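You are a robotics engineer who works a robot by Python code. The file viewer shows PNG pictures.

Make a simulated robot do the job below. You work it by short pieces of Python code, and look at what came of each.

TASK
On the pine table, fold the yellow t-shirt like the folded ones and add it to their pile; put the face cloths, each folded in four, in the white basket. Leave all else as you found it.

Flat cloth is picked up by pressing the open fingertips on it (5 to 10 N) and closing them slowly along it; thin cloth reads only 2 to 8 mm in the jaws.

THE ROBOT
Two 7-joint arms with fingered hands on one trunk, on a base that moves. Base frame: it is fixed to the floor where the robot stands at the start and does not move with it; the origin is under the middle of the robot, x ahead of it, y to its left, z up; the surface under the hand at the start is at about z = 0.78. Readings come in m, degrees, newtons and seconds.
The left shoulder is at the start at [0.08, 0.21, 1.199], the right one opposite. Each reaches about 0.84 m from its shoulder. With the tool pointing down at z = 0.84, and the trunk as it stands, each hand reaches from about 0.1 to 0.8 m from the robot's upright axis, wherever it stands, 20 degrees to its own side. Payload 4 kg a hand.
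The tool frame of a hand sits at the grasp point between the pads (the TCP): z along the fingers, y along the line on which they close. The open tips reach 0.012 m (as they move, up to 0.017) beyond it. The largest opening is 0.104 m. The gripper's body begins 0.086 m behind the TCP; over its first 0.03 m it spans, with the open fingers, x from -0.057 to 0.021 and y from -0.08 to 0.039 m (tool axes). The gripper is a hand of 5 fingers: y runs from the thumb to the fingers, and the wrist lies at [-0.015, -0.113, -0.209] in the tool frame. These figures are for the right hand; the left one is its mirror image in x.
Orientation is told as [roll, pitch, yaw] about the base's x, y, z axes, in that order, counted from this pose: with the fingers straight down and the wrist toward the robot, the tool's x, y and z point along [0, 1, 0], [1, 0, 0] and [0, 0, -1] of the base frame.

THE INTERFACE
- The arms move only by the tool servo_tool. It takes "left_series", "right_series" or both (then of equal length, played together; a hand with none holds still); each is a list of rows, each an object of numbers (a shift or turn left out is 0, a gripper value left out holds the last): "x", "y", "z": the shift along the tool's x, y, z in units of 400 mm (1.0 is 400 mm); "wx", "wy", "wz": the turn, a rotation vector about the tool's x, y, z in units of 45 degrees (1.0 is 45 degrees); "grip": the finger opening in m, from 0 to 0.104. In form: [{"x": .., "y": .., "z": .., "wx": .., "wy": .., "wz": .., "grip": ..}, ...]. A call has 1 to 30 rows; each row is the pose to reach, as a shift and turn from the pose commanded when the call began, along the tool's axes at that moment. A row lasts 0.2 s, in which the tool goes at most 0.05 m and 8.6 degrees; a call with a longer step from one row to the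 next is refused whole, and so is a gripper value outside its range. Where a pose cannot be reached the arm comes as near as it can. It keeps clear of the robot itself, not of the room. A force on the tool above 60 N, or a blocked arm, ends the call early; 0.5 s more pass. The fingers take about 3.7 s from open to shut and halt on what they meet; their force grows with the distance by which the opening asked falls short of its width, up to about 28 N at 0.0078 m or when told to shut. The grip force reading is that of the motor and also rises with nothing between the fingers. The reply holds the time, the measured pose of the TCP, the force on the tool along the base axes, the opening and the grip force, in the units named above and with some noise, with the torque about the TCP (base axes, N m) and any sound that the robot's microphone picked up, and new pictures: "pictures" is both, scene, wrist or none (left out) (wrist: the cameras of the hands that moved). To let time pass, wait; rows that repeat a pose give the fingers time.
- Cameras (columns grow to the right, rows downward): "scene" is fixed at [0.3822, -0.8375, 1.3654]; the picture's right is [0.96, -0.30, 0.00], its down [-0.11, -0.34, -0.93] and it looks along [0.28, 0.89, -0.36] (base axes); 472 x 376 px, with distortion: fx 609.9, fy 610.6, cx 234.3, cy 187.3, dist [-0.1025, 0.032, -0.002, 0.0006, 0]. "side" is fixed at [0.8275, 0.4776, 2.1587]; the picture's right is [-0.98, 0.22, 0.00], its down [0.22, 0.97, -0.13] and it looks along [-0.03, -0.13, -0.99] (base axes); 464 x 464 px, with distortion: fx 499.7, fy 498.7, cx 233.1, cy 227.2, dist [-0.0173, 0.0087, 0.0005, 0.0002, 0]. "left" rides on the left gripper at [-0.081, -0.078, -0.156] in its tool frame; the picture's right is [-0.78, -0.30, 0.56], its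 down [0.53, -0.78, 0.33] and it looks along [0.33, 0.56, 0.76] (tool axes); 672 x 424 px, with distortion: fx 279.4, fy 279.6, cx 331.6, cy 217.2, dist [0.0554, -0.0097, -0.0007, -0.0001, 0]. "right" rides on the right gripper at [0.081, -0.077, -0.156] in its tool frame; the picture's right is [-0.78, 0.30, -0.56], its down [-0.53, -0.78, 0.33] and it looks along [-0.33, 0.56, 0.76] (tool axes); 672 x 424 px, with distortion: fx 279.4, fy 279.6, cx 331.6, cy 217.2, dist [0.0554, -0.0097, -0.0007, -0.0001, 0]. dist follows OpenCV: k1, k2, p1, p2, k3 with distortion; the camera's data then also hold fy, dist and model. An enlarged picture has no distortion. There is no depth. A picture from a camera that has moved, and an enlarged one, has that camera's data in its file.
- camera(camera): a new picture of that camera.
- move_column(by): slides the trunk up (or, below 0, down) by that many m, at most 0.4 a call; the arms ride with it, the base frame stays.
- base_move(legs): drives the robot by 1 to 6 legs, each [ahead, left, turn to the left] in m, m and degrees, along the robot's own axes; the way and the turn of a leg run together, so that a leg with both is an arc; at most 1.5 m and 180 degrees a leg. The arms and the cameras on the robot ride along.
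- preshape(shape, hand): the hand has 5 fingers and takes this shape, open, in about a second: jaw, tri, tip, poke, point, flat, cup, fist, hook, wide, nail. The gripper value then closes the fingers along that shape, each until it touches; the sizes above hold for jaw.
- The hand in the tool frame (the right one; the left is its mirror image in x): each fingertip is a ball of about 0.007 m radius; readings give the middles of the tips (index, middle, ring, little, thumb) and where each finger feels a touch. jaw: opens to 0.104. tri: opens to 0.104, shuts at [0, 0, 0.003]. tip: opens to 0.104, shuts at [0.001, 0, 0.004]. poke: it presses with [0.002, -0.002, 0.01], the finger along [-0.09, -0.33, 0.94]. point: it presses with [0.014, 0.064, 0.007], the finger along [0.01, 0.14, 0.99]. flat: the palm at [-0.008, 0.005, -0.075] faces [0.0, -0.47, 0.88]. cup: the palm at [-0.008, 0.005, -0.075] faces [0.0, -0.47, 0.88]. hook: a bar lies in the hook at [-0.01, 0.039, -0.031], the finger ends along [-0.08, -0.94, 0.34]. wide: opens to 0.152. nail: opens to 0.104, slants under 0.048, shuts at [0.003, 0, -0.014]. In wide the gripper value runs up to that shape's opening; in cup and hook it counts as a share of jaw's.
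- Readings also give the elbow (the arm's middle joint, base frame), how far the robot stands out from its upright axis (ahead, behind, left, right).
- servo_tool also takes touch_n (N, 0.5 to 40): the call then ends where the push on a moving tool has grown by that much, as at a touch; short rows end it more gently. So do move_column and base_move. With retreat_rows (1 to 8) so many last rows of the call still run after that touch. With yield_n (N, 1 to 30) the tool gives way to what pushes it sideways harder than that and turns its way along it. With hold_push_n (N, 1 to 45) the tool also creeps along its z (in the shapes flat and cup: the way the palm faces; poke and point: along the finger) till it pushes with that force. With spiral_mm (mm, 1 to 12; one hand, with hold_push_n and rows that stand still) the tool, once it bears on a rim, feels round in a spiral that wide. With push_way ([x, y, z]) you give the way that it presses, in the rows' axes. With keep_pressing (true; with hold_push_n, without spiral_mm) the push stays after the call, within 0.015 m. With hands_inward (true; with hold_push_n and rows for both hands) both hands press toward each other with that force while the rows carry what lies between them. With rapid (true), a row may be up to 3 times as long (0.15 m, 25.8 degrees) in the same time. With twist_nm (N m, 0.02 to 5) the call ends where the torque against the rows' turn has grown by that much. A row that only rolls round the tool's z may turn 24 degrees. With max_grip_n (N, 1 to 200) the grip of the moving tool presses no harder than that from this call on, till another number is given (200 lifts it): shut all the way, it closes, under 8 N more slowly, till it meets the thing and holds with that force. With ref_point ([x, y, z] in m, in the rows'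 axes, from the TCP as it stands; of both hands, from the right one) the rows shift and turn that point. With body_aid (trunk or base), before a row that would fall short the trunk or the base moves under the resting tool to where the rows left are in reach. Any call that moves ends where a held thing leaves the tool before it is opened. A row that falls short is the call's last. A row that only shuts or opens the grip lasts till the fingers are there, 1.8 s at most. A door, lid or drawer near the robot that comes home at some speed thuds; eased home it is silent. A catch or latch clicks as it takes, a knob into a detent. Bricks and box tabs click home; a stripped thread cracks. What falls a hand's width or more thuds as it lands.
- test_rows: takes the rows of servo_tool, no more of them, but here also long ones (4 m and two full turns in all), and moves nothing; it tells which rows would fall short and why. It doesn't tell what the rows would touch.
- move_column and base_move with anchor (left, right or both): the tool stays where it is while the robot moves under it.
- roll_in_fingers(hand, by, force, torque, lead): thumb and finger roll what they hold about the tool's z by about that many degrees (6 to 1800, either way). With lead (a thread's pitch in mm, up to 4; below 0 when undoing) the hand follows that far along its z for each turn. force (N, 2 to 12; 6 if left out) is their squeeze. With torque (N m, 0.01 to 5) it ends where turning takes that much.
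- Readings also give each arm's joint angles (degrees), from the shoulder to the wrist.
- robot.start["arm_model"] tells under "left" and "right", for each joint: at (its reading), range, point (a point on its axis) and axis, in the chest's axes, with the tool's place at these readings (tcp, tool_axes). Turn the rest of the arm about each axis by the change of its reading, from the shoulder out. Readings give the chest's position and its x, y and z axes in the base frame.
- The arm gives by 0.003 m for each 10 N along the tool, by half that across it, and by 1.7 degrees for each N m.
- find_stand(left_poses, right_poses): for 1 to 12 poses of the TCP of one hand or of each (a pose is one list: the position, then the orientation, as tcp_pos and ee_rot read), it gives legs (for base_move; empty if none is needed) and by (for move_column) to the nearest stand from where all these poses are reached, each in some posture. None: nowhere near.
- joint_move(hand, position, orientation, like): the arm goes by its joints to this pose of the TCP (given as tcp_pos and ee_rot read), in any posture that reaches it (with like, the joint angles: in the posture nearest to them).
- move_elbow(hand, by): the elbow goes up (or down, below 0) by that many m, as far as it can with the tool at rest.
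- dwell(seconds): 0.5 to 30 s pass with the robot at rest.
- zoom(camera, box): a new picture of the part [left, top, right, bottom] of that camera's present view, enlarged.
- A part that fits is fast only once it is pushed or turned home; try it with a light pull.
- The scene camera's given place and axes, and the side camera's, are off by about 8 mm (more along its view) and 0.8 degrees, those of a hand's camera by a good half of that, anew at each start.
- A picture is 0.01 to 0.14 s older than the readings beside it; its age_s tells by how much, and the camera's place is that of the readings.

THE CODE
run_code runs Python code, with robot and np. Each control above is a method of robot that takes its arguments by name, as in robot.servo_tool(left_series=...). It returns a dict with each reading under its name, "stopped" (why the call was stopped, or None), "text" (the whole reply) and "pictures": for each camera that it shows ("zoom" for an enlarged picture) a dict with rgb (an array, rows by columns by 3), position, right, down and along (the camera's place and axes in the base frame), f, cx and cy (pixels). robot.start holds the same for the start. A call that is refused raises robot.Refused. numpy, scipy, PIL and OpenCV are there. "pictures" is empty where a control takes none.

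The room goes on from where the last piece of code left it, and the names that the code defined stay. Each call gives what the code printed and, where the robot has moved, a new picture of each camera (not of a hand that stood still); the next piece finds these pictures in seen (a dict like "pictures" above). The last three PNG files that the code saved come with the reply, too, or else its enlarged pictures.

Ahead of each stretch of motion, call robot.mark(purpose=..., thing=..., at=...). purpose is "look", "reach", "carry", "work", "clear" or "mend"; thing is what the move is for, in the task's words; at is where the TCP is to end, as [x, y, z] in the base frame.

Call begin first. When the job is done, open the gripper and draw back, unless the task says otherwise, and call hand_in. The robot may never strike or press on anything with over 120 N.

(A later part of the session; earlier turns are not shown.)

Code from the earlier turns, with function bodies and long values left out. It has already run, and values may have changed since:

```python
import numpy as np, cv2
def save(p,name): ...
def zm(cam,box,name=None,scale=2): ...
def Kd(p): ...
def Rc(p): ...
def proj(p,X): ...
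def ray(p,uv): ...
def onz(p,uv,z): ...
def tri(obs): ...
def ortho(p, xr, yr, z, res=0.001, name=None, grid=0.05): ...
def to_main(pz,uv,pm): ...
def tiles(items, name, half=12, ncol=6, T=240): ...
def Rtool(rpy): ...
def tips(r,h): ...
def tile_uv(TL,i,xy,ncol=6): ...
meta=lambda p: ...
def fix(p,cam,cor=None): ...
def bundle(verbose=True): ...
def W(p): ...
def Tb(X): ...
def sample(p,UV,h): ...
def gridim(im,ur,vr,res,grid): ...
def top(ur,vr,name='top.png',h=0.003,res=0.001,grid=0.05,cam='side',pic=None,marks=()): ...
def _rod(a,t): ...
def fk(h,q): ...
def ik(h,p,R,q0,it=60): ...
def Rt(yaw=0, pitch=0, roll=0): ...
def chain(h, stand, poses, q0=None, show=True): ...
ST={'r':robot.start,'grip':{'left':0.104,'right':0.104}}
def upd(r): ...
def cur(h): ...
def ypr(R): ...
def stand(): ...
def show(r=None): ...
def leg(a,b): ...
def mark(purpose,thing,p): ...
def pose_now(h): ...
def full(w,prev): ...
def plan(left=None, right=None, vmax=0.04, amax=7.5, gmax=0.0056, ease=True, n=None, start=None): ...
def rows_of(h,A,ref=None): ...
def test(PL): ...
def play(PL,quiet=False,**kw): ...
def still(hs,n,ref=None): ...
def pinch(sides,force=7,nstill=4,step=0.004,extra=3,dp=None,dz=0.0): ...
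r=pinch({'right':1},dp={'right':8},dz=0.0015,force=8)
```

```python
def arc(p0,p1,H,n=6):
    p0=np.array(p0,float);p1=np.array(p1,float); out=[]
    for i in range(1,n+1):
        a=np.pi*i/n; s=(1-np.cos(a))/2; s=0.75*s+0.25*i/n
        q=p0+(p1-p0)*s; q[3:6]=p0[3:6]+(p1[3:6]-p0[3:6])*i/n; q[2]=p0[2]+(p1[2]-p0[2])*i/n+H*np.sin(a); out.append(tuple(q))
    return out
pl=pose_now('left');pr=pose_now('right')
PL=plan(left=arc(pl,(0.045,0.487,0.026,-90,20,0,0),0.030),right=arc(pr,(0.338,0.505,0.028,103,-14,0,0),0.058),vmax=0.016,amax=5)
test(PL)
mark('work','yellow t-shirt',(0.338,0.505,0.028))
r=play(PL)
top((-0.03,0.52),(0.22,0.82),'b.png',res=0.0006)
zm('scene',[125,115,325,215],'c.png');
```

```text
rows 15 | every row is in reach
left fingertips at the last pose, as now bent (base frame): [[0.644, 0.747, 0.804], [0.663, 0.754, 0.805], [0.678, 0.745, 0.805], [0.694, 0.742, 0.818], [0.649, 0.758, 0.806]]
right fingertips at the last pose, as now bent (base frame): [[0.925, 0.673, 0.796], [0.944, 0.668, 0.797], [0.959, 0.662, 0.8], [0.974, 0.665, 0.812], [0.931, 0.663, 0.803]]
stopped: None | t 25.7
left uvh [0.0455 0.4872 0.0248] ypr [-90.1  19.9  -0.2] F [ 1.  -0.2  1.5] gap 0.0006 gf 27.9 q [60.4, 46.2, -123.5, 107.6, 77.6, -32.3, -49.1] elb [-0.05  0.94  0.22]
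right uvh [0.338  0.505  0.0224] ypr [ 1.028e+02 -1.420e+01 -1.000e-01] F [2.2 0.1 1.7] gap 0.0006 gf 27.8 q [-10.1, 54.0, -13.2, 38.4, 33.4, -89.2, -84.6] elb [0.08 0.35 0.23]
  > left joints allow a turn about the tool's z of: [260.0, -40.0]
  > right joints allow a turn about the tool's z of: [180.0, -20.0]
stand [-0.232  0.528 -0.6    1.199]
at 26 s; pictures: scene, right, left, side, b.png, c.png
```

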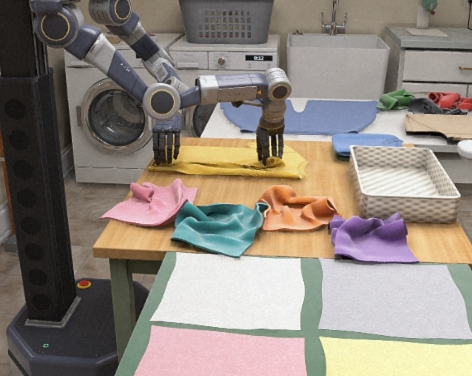

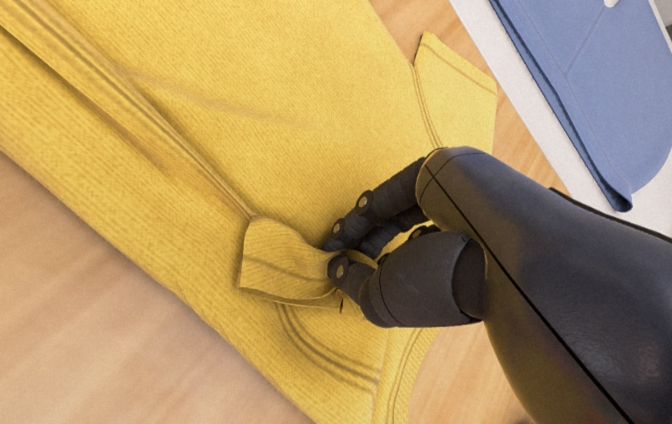

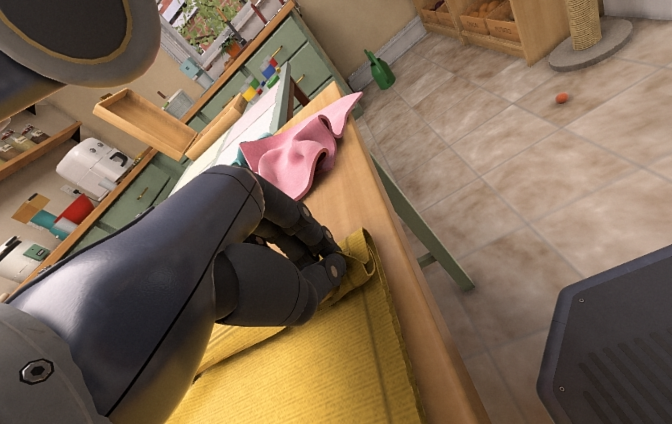

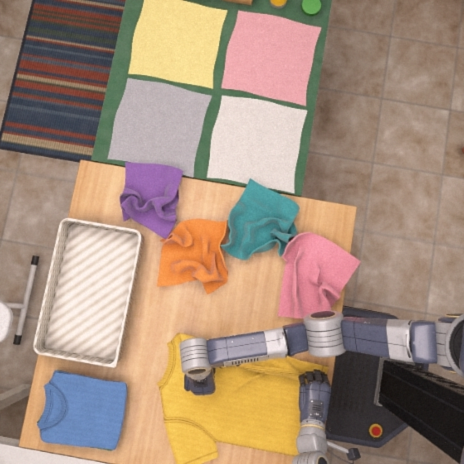

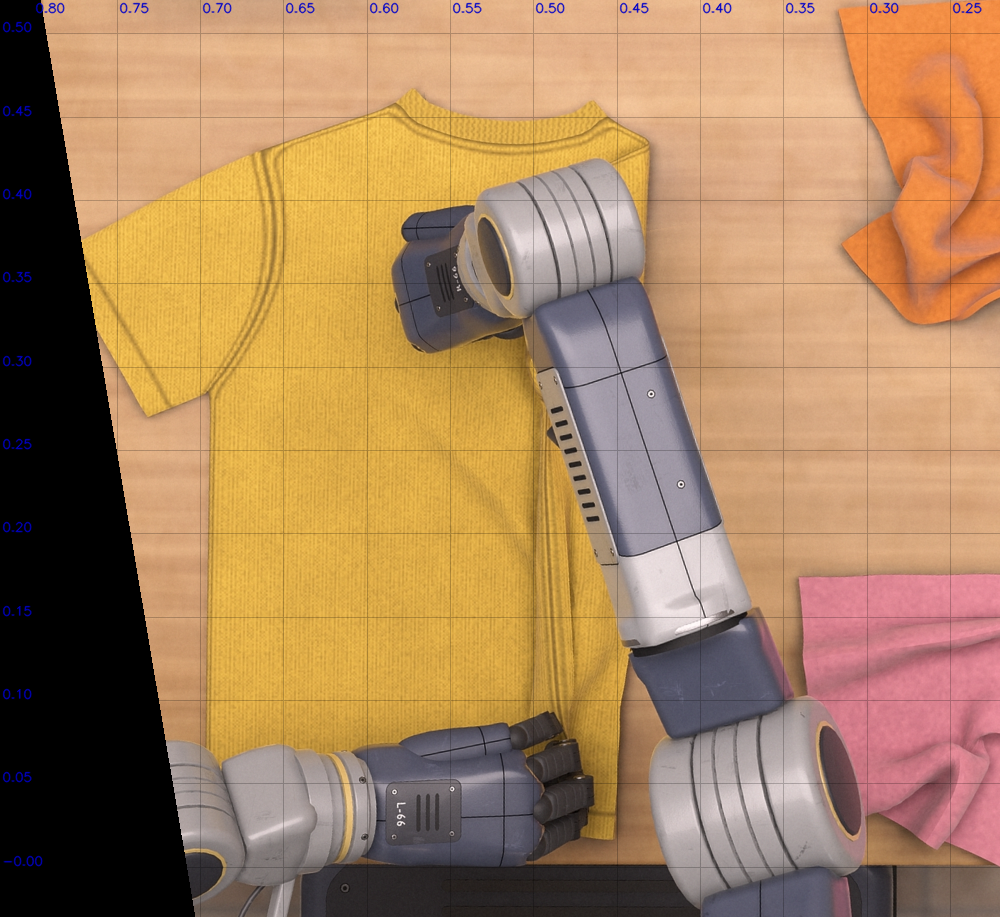

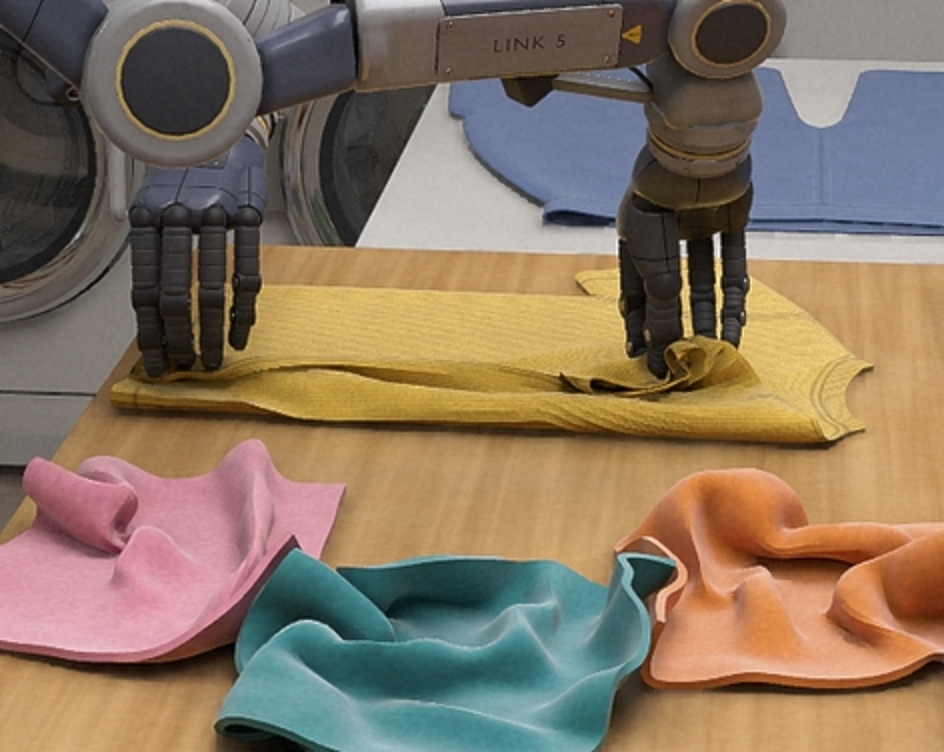

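```python
mark('work','yellow t-shirt',(0.338,0.52,0.026))
PL=plan(left=[(0.045,0.502,0.027,-90,8,0,0.022)],right=[(0.336,0.52,0.026,100,0,0,0.022)],vmax=0.01,amax=4,gmax=0.0045,ease=False)
r=play(PL)
for h in('left','right'): print(Tb(tips(r,h)).round(4).tolist())
top((0.05,0.48),(0.38,0.68),'a.png',res=0.0005,cam='right',h=0.01)
zm('left',[250,190,430,340],'b.png',1)
zm('scene',[125,115,325,215],'c.png');
```

```text
stopped: None | t 27.3
left uvh [0.0454 0.5013 0.0273] ypr [-89.9   8.    0.1] F [ 2.6 -0.2 -0.7] gap 0.0227 gf 0.2 q [53.7, 46.8, -117.3, 112.1, 58.9, -45.1, -27.1] elb [-0.03  0.93  0.22]
right uvh [0.3368 0.5196 0.0258] ypr [100.1  -0.2   0.4] F [1.5 0.8 2.4] gap 0.0226 gf 0.2 q [-8.1, 53.0, -6.4, 36.1, 42.0, -88.4, -89.2] elb [0.08 0.35 0.22]
  > left joints allow a turn about the tool's z of: [130.0, -170.0]
  > right joints allow a turn about the tool's z of: [190.0, -20.0]
stand [-0.232  0.528 -0.6    1.199]
[[0.0392, 0.4833, 0.0262], [0.0567, 0.483, 0.0258], [0.0729, 0.4824, 0.0292], [0.0886, 0.4824, 0.0423], [0.0454, 0.5198, 0.0218]]
[[0.3265, 0.5364, 0.021], [0.3439, 0.5392, 0.0213], [0.36, 0.5422, 0.0257], [0.3754, 0.548, 0.0374], [0.3403, 0.5014, 0.0225]]
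at 27 s; pictures: scene, right, left, side, a.png, b.png, c.png
```

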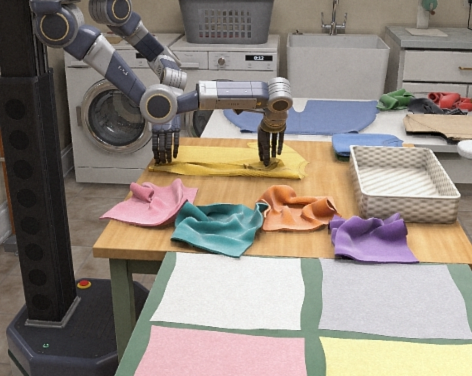

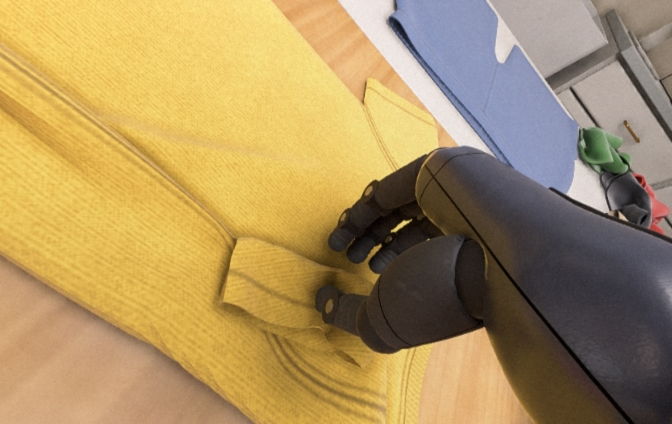

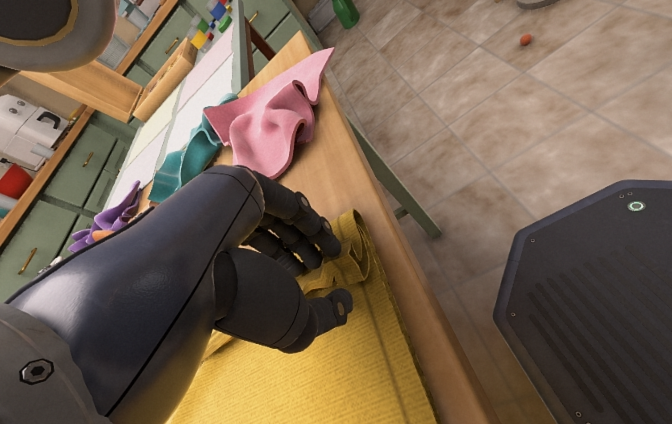

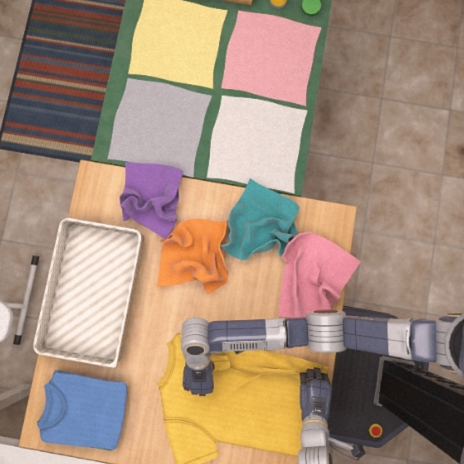

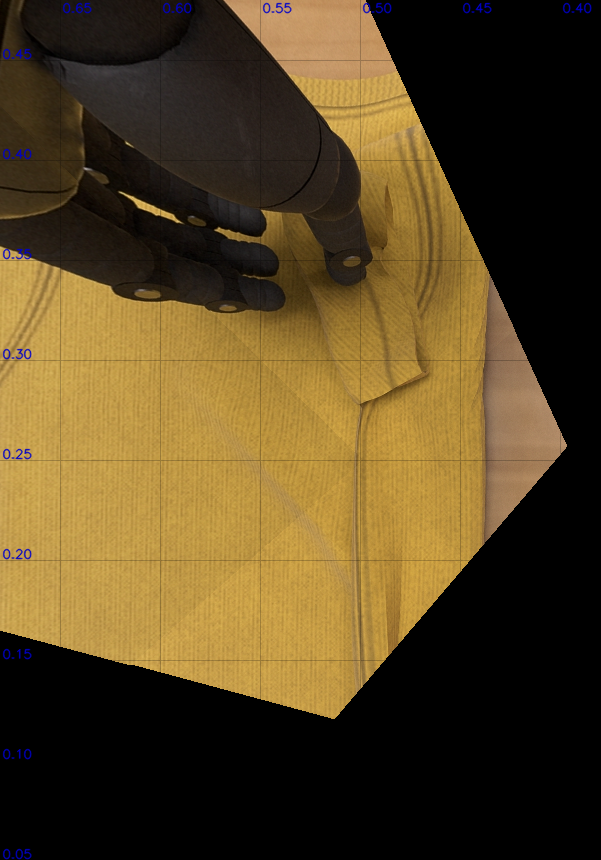

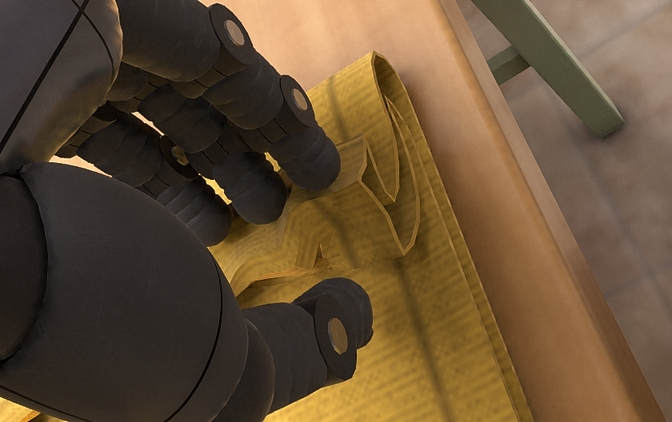

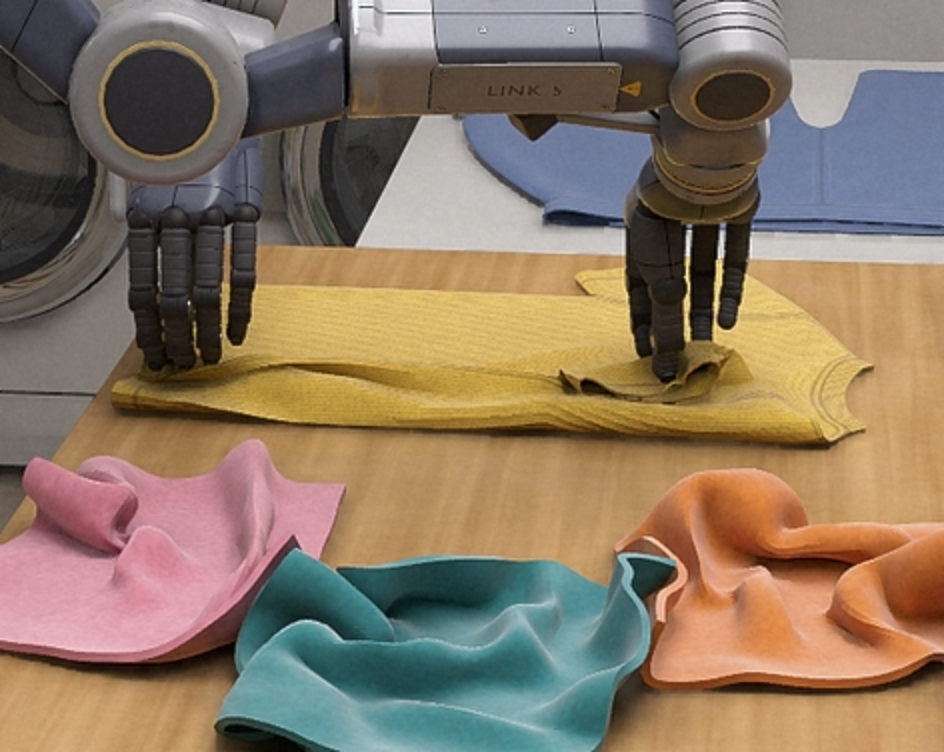

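```python
def tcp_for(tip,yaw,pitch,roll,loc):
    return tuple(np.array(tip)-Rt(yaw,pitch,roll)@np.array(loc))+(yaw,pitch,roll)
thumb=(0,-0.018,0.003); fing=(0.003,0.018,0.004)
PL=plan(right=[tcp_for((0.338,0.493,0.0195),102,14,0,thumb),tcp_for((0.338,0.497,0.0155),103,15,0,thumb),tcp_for((0.334,0.545,0.0145),104,15,0,thumb)],
        left=[tcp_for((0.048,0.480,0.022),-90,-6,0,fing),tcp_for((0.048,0.483,0.0155),-90,-10,0,fing),tcp_for((0.048,0.515,0.0145),-90,-10,0,fing)],vmax=0.01,amax=5)
mark('work','yellow t-shirt',PL['right'][-1])
r=play(PL)
for h in('left','right'): print(Tb(tips(r,h)).round(4).tolist())
top((0.1,0.48),(0.40,0.68),'a.png',res=0.0005,cam='right',h=0.01)
zm('left',[250,190,430,340],'b.png',1)
zm('scene',[125,115,325,215],'c.png');
```

```text
stopped: None | t 30.1
left uvh [0.045 0.532 0.022] ypr [-89.9  -9.9   0.1] F [ 1.7 -0.2  0.8] gap 0.0237 gf 0.0 q [41.4, 48.3, -109.4, 113.2, 50.2, -65.3, -12.5] elb [0.01 0.9  0.22]
right uvh [0.3297 0.5615 0.0228] ypr [1.041e+02 1.510e+01 1.000e-01] F [ 3.1 -1.   4. ] gap 0.0222 gf 0.0 q [-9.5, 57.2, 0.2, 20.9, 51.8, -86.5, -102.5] elb [0.09 0.36 0.24]
  > left joints allow a turn about the tool's z of: [110.0, -160.0]
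  > right joints allow a turn about the tool's z of: [200.0, -10.0]
stand [-0.232  0.528 -0.6    1.199]
[[0.0388, 0.5152, 0.0154], [0.0563, 0.5151, 0.0149], [0.0722, 0.5143, 0.019], [0.0882, 0.5094, 0.0304], [0.0449, 0.5513, 0.0224]]
[[0.3181, 0.5781, 0.0229], [0.3354, 0.582, 0.0232], [0.3514, 0.5849, 0.0277], [0.3671, 0.5887, 0.0398], [0.3341, 0.545, 0.0147]]
at 30 s; pictures: scene, right, left, side, a.png, b.png, c.png
```

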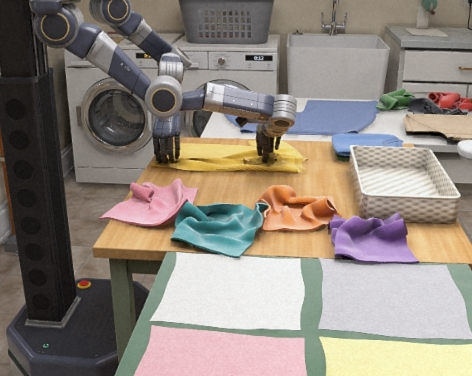

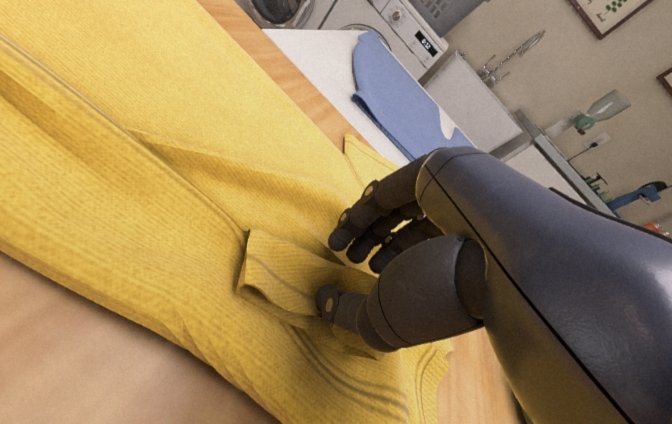

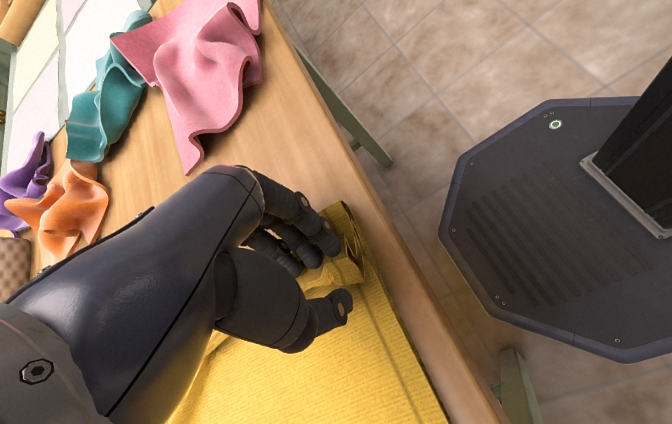

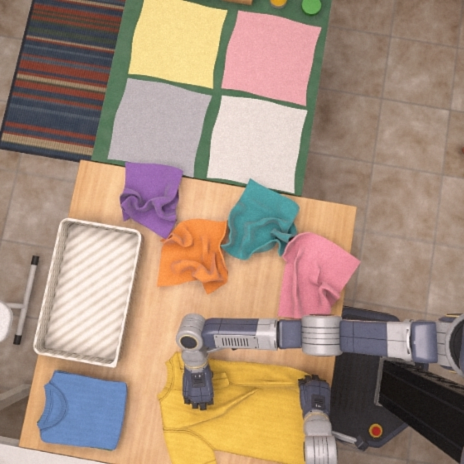

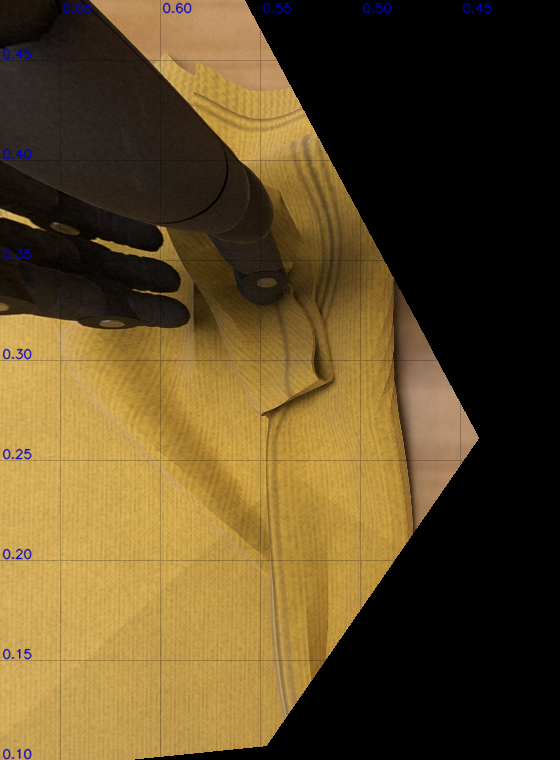

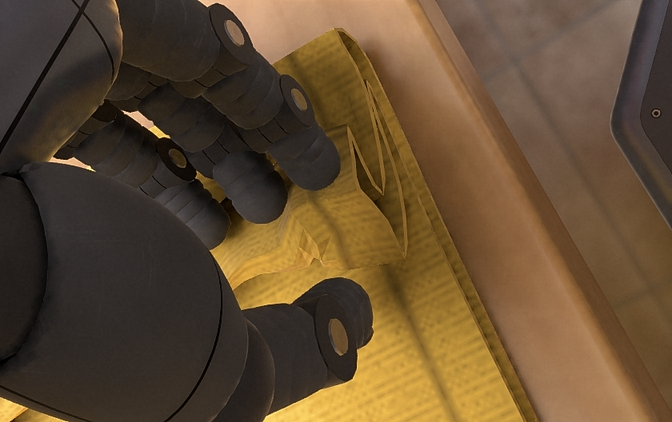

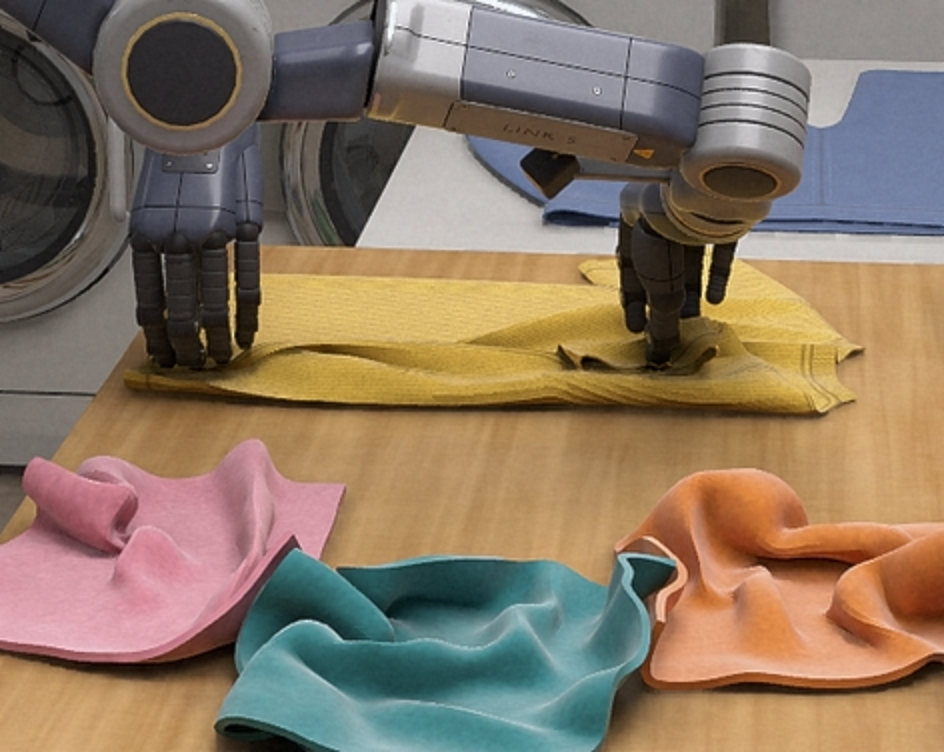

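```python
PL=plan(right=[tcp_for((0.340,0.478,0.0145),100,15,0,thumb)],left=[tcp_for((0.050,0.466,0.0145),-90,-10,0,fing)],vmax=0.012,amax=5)
mark('mend','yellow t-shirt',PL['right'][-1])
r=play(PL)
top((-0.03,0.52),(0.30,0.82),'a.png',res=0.0006)
zm('right',[180,170,450,400],'b.png',2)
zm('scene',[125,115,325,215],'c.png');
```

```text
stopped: None | t 32.3
left uvh [0.0468 0.4829 0.0212] ypr [-89.9  -9.9   0.1] F [2.7 1.6 1. ] gap 0.023 gf 0.1 q [27.6, 45.4, -101.3, 107.3, 47.7, -67.4, -7.7] elb [0.04 0.86 0.21]
right uvh [0.3369 0.4939 0.0218] ypr [100.2  15.1  -0.3] F [1.4 2.3 5.6] gap 0.0232 gf 0.0 q [-2.1, 53.0, 0.7, 28.1, 50.8, -91.0, -102.5] elb [0.08 0.33 0.22]
  > left joints allow a turn about the tool's z of: [100.0, -100.0]
  > right joints allow a turn about the tool's z of: [170.0, -10.0]
stand [-0.232  0.528 -0.6    1.199]
at 32 s; pictures: scene, right, left, side, a.png, b.png, c.png
```

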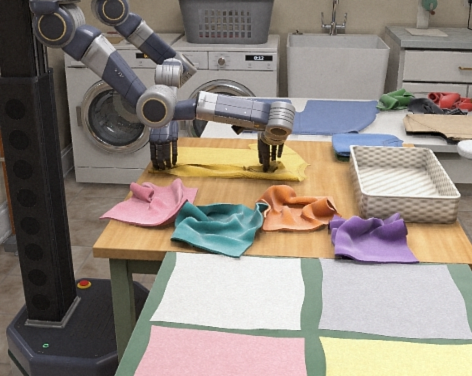

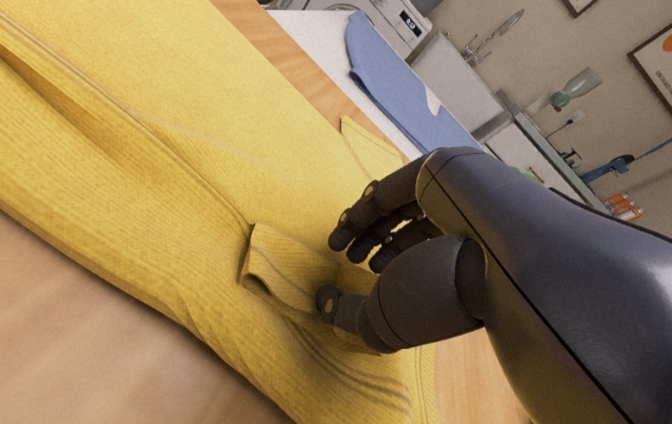

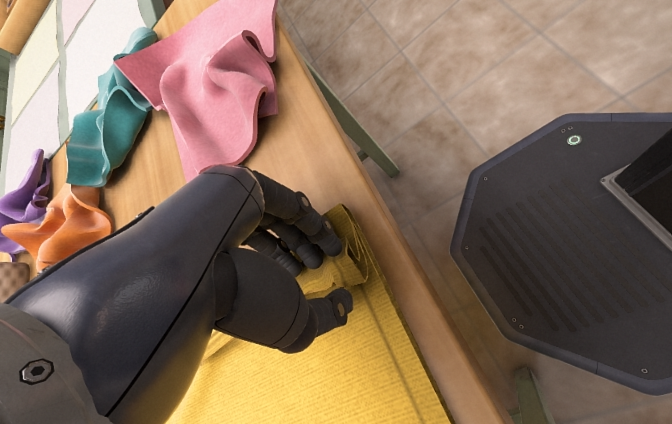

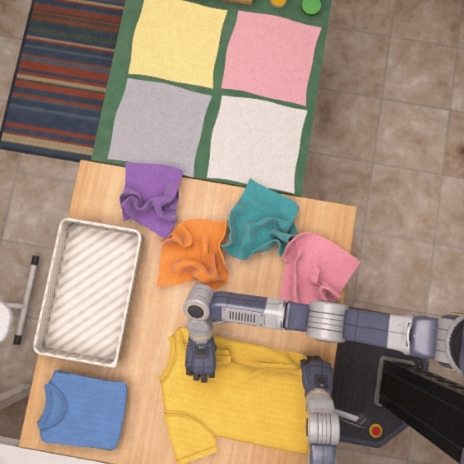

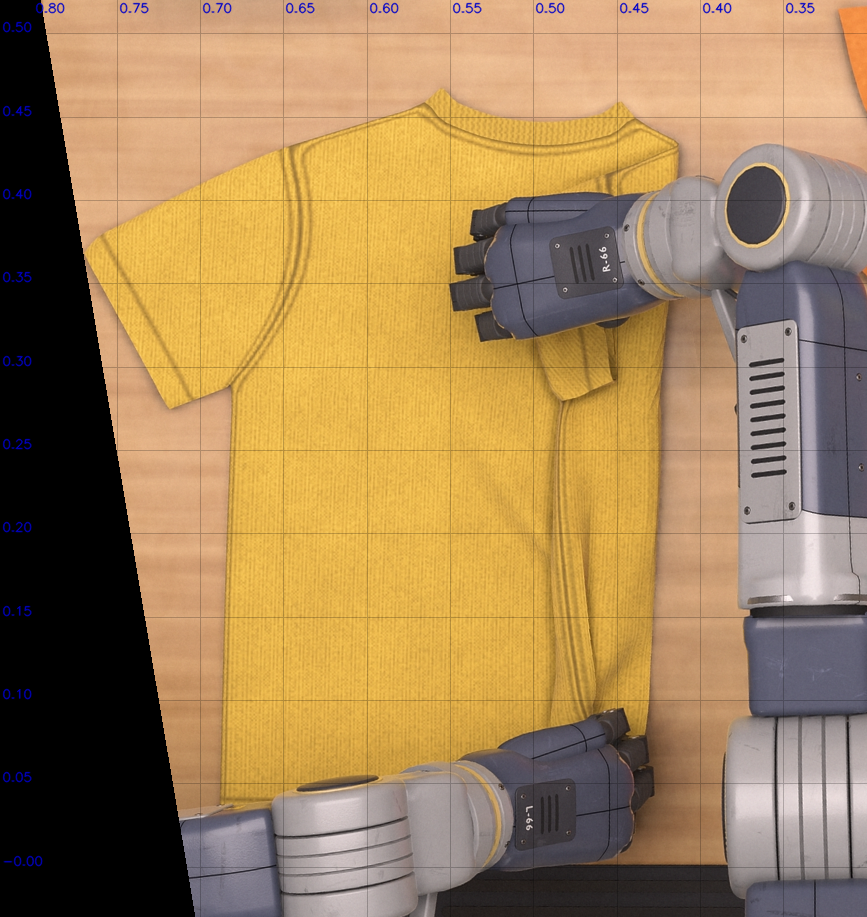

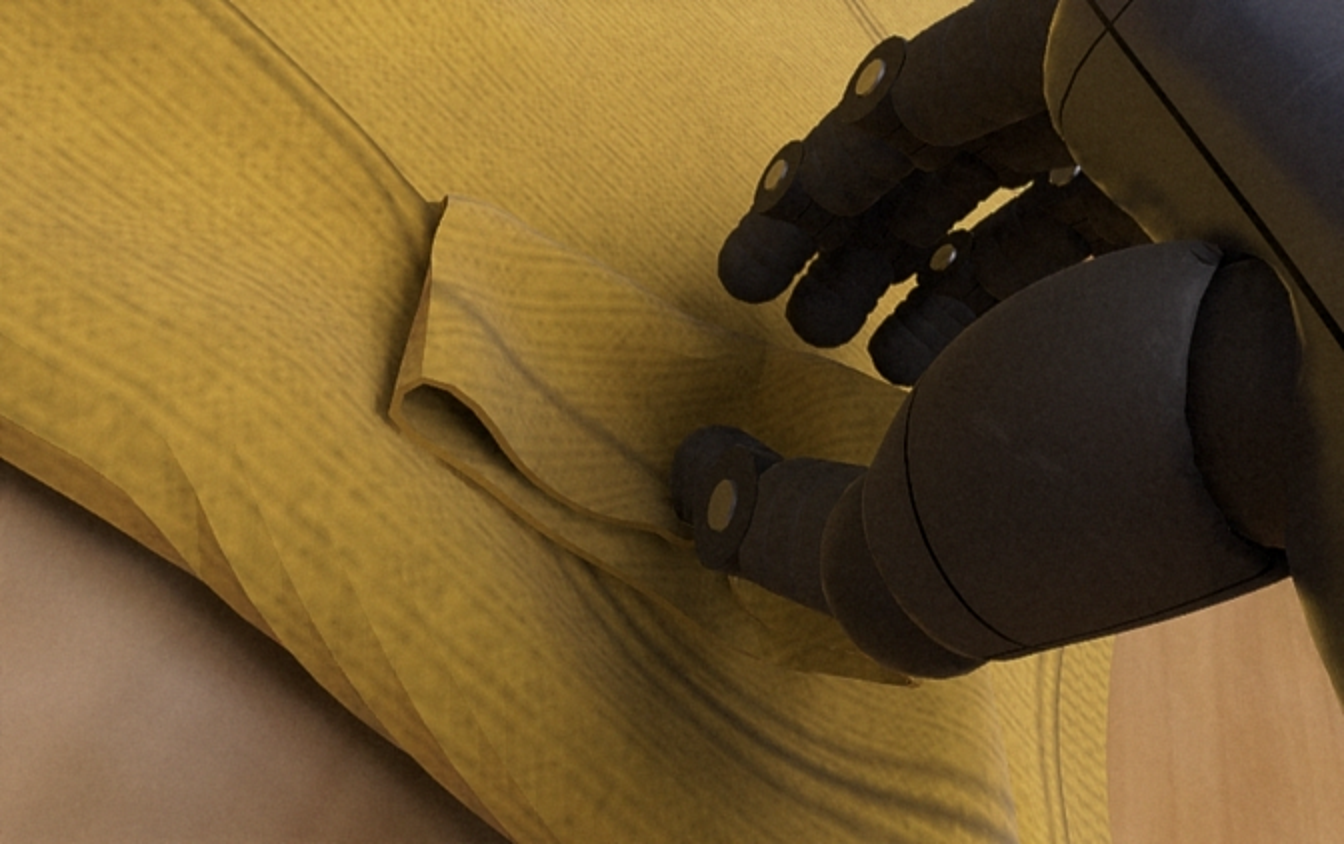

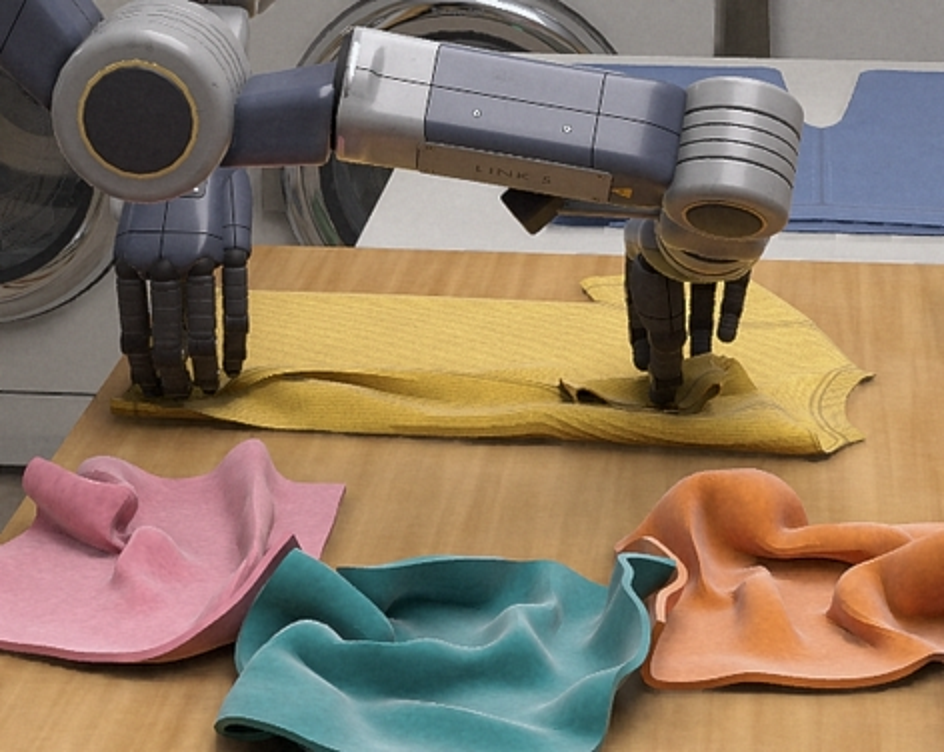

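```python
def spread_pose(pin,dirn,sep,dh,pin_is_thumb,roll=0):
    # pin: centre of the pinning tip (u,v,h); dirn: yaw of the way from the pin to the sliding tip; dh: sliding tip above the pin
    yaw=dirn if pin_is_thumb else dirn-180
    up=dh if pin_is_thumb else -dh     # fingers above thumb
    pitch=np.degrees(np.arcsin((up+0.0016)/sep))
    loc=(0,-sep/2,0.0026) if pin_is_thumb else (0,sep/2,0.0042)
    return tcp_for(pin,yaw,pitch,roll,loc)+(sep-0.0145,)
aR=spread_pose((0.328,0.430,0.036),100,0.046,0.004,True); aL=spread_pose((0.044,0.441,0.036),90,0.028,0.002,False)
pr=pose_now('right');pl=pose_now('left')
PL=plan(right=[(pr[0],pr[1]-0.004,0.040),aR],left=[(pl[0],pl[1]-0.003,0.040),aL],vmax=0.015,amax=5)
mark('work','yellow t-shirt',aR)
r=play(PL)
top((0.22,0.46),(0.39,0.60),'a.png',res=0.0003,cam='right',h=0.01,grid=0.025,marks=Tb(tips(r,'right')))
top((-0.02,0.16),(0.39,0.60),'b.png',res=0.0003,cam='left',h=0.01,grid=0.025,marks=Tb(tips(r,'left')))
zm('scene',[125,115,325,215],'c.png');
```

```text
stopped: None | t 33.9
left uvh [0.0441 0.4554 0.0395] ypr [-89.9  -1.3  -0.1] F [ 0.3 -0.1 -0.1] gap 0.0134 gf 0.2 q [29.6, 43.7, -100.8, 108.9, 48.7, -61.1, -9.7] elb [0.03 0.86 0.2 ]
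right uvh [0.3235 0.4521 0.0411] ypr [99.6  7.3  0.3] F [ 3.9 -0.8  1. ] gap 0.0298 gf 0.0 q [0.9, 48.2, -2.3, 44.1, 45.8, -98.1, -94.8] elb [0.06 0.31 0.2 ]
  > left joints allow a turn about the tool's z of: [110.0, -100.0]
  > right joints allow a turn about the tool's z of: [170.0, -30.0]
stand [-0.232  0.528 -0.6    1.198]
at 34 s; pictures: scene, right, left, side, a.png, b.png, c.png
```

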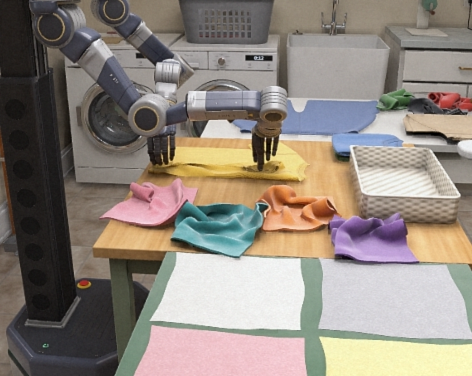

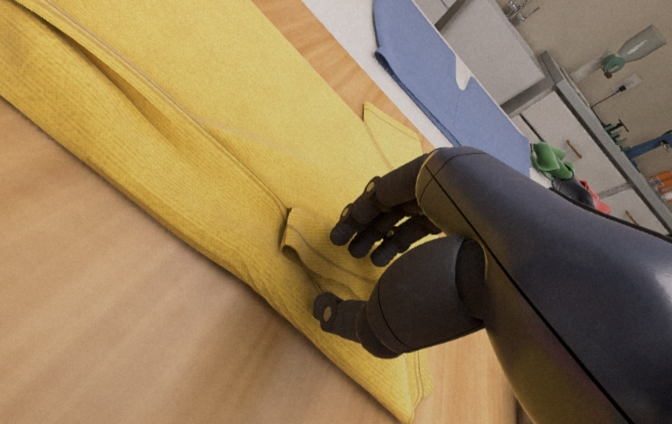

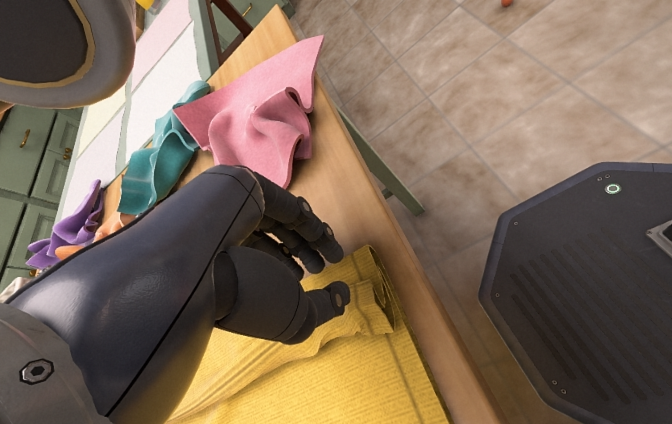

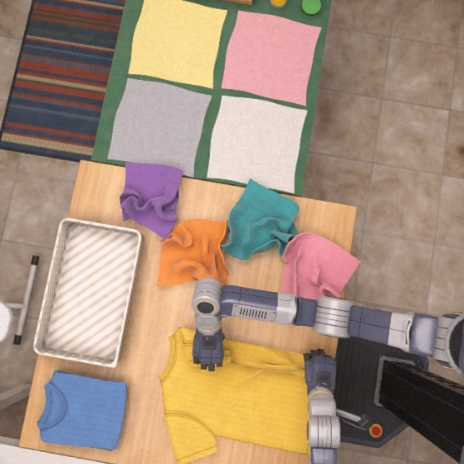

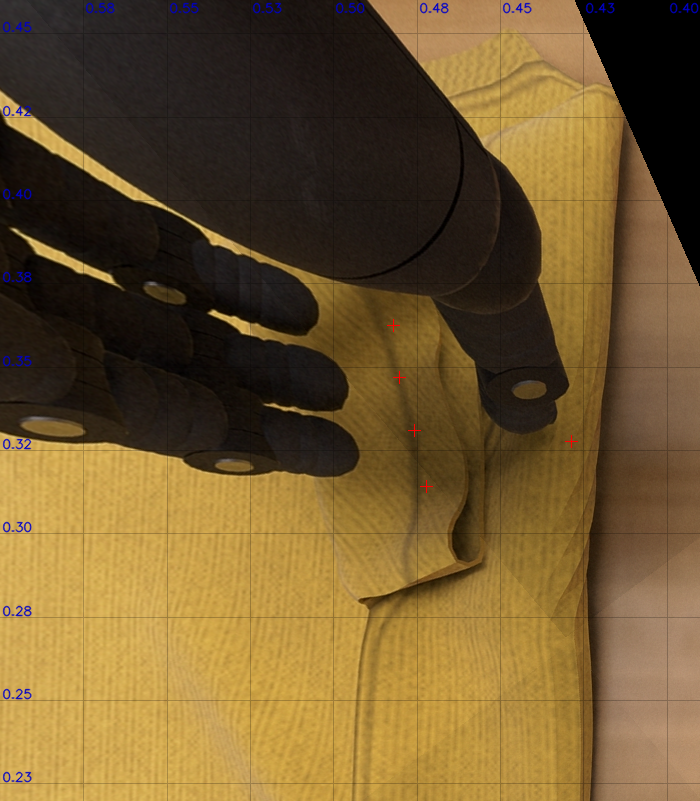

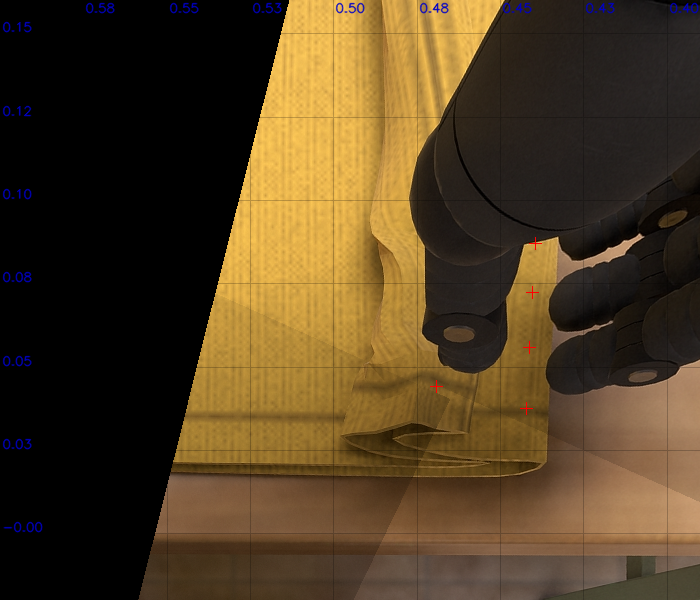

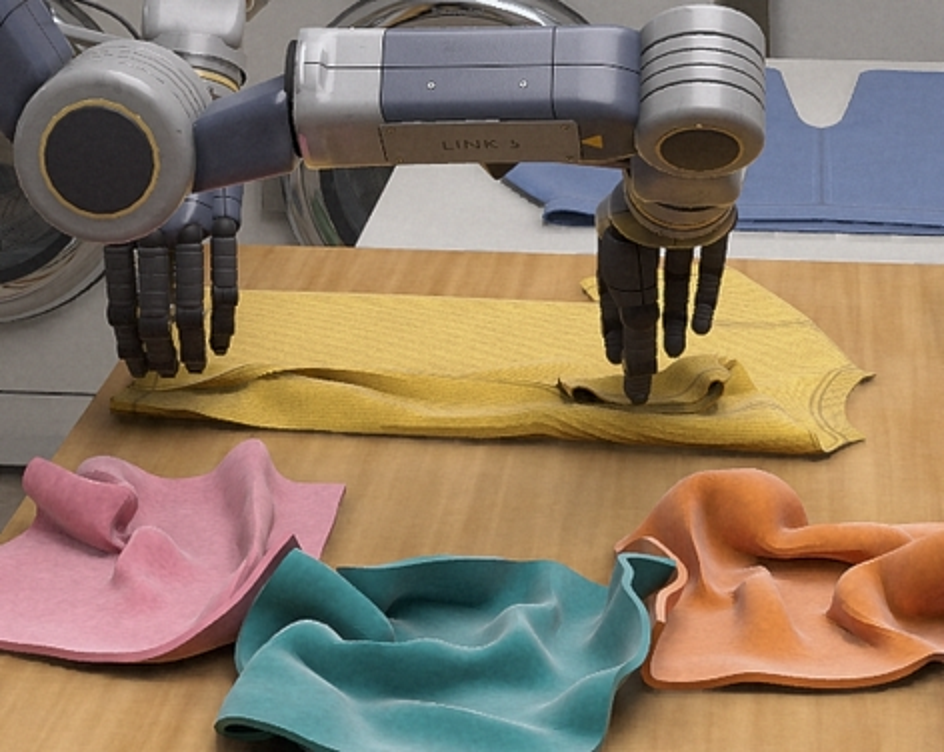

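```python
pinR=(0.336,0.433,0.0125); pinL=(0.043,0.444,0.0125)
PL=plan(right=[spread_pose(pinR,100,0.038,0.0035,True)],left=[spread_pose(pinL,90,0.024,0.003,False)],vmax=0.008,amax=5)
mark('work','yellow t-shirt',spread_pose(pinR,100,0.11,0.0035,True))
r=play(PL,quiet=True)
PL={'right':np.array([spread_pose(pinR,100,s,0.0035,True) for s in [0.038]*2+list(np.linspace(0.043,0.073,7))]),
    'left':np.array([spread_pose(pinL,90,s,0.003,False) for s in [0.024]*2+list(np.linspace(0.029,0.059,7))])}
r=play(PL,hold_push_n=5)
for h in('left','right'): print(Tb(tips(r,h)).round(4).tolist())
zm('right',[200,170,450,380],'a.png',1)
zm('left',[250,190,430,340],'b.png',1)
zm('scene',[125,115,325,215],'c.png');
```

```text
stopped: None | t 37.9
left uvh [0.0433 0.4733 0.0148] ypr [-89.8  -1.9   0.4] F [ 2.7 -1.   5.6] gap 0.0477 gf 0.0 q [35.9, 42.8, -107.2, 108.2, 47.2, -57.6, -12.7] elb [0.01 0.88 0.2 ]
right uvh [0.3301 0.4685 0.018 ] ypr [99.9  4.1 -0.3] F [-1.5 -2.2  4.3] gap 0.0611 gf 14.6 q [-1.7, 49.0, -3.8, 39.8, 43.8, -92.7, -95.6] elb [0.06 0.32 0.21]
  > left joints allow a turn about the tool's z of: [110.0, -140.0]
  > right joints allow a turn about the tool's z of: [210.0, -30.0]
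stand [-0.232  0.528 -0.6    1.198]
[[0.0376, 0.4444, 0.0098], [0.0537, 0.4433, 0.0097], [0.0716, 0.4447, 0.0127], [0.0854, 0.4409, 0.026], [0.0441, 0.508, 0.0127]]
[[0.3186, 0.502, 0.0163], [0.335, 0.5053, 0.0165], [0.3518, 0.5064, 0.0209], [0.3655, 0.5091, 0.0325], [0.337, 0.4277, 0.0116]]
at 39 s; pictures: scene, right, left, side, a.png, b.png, c.png
```

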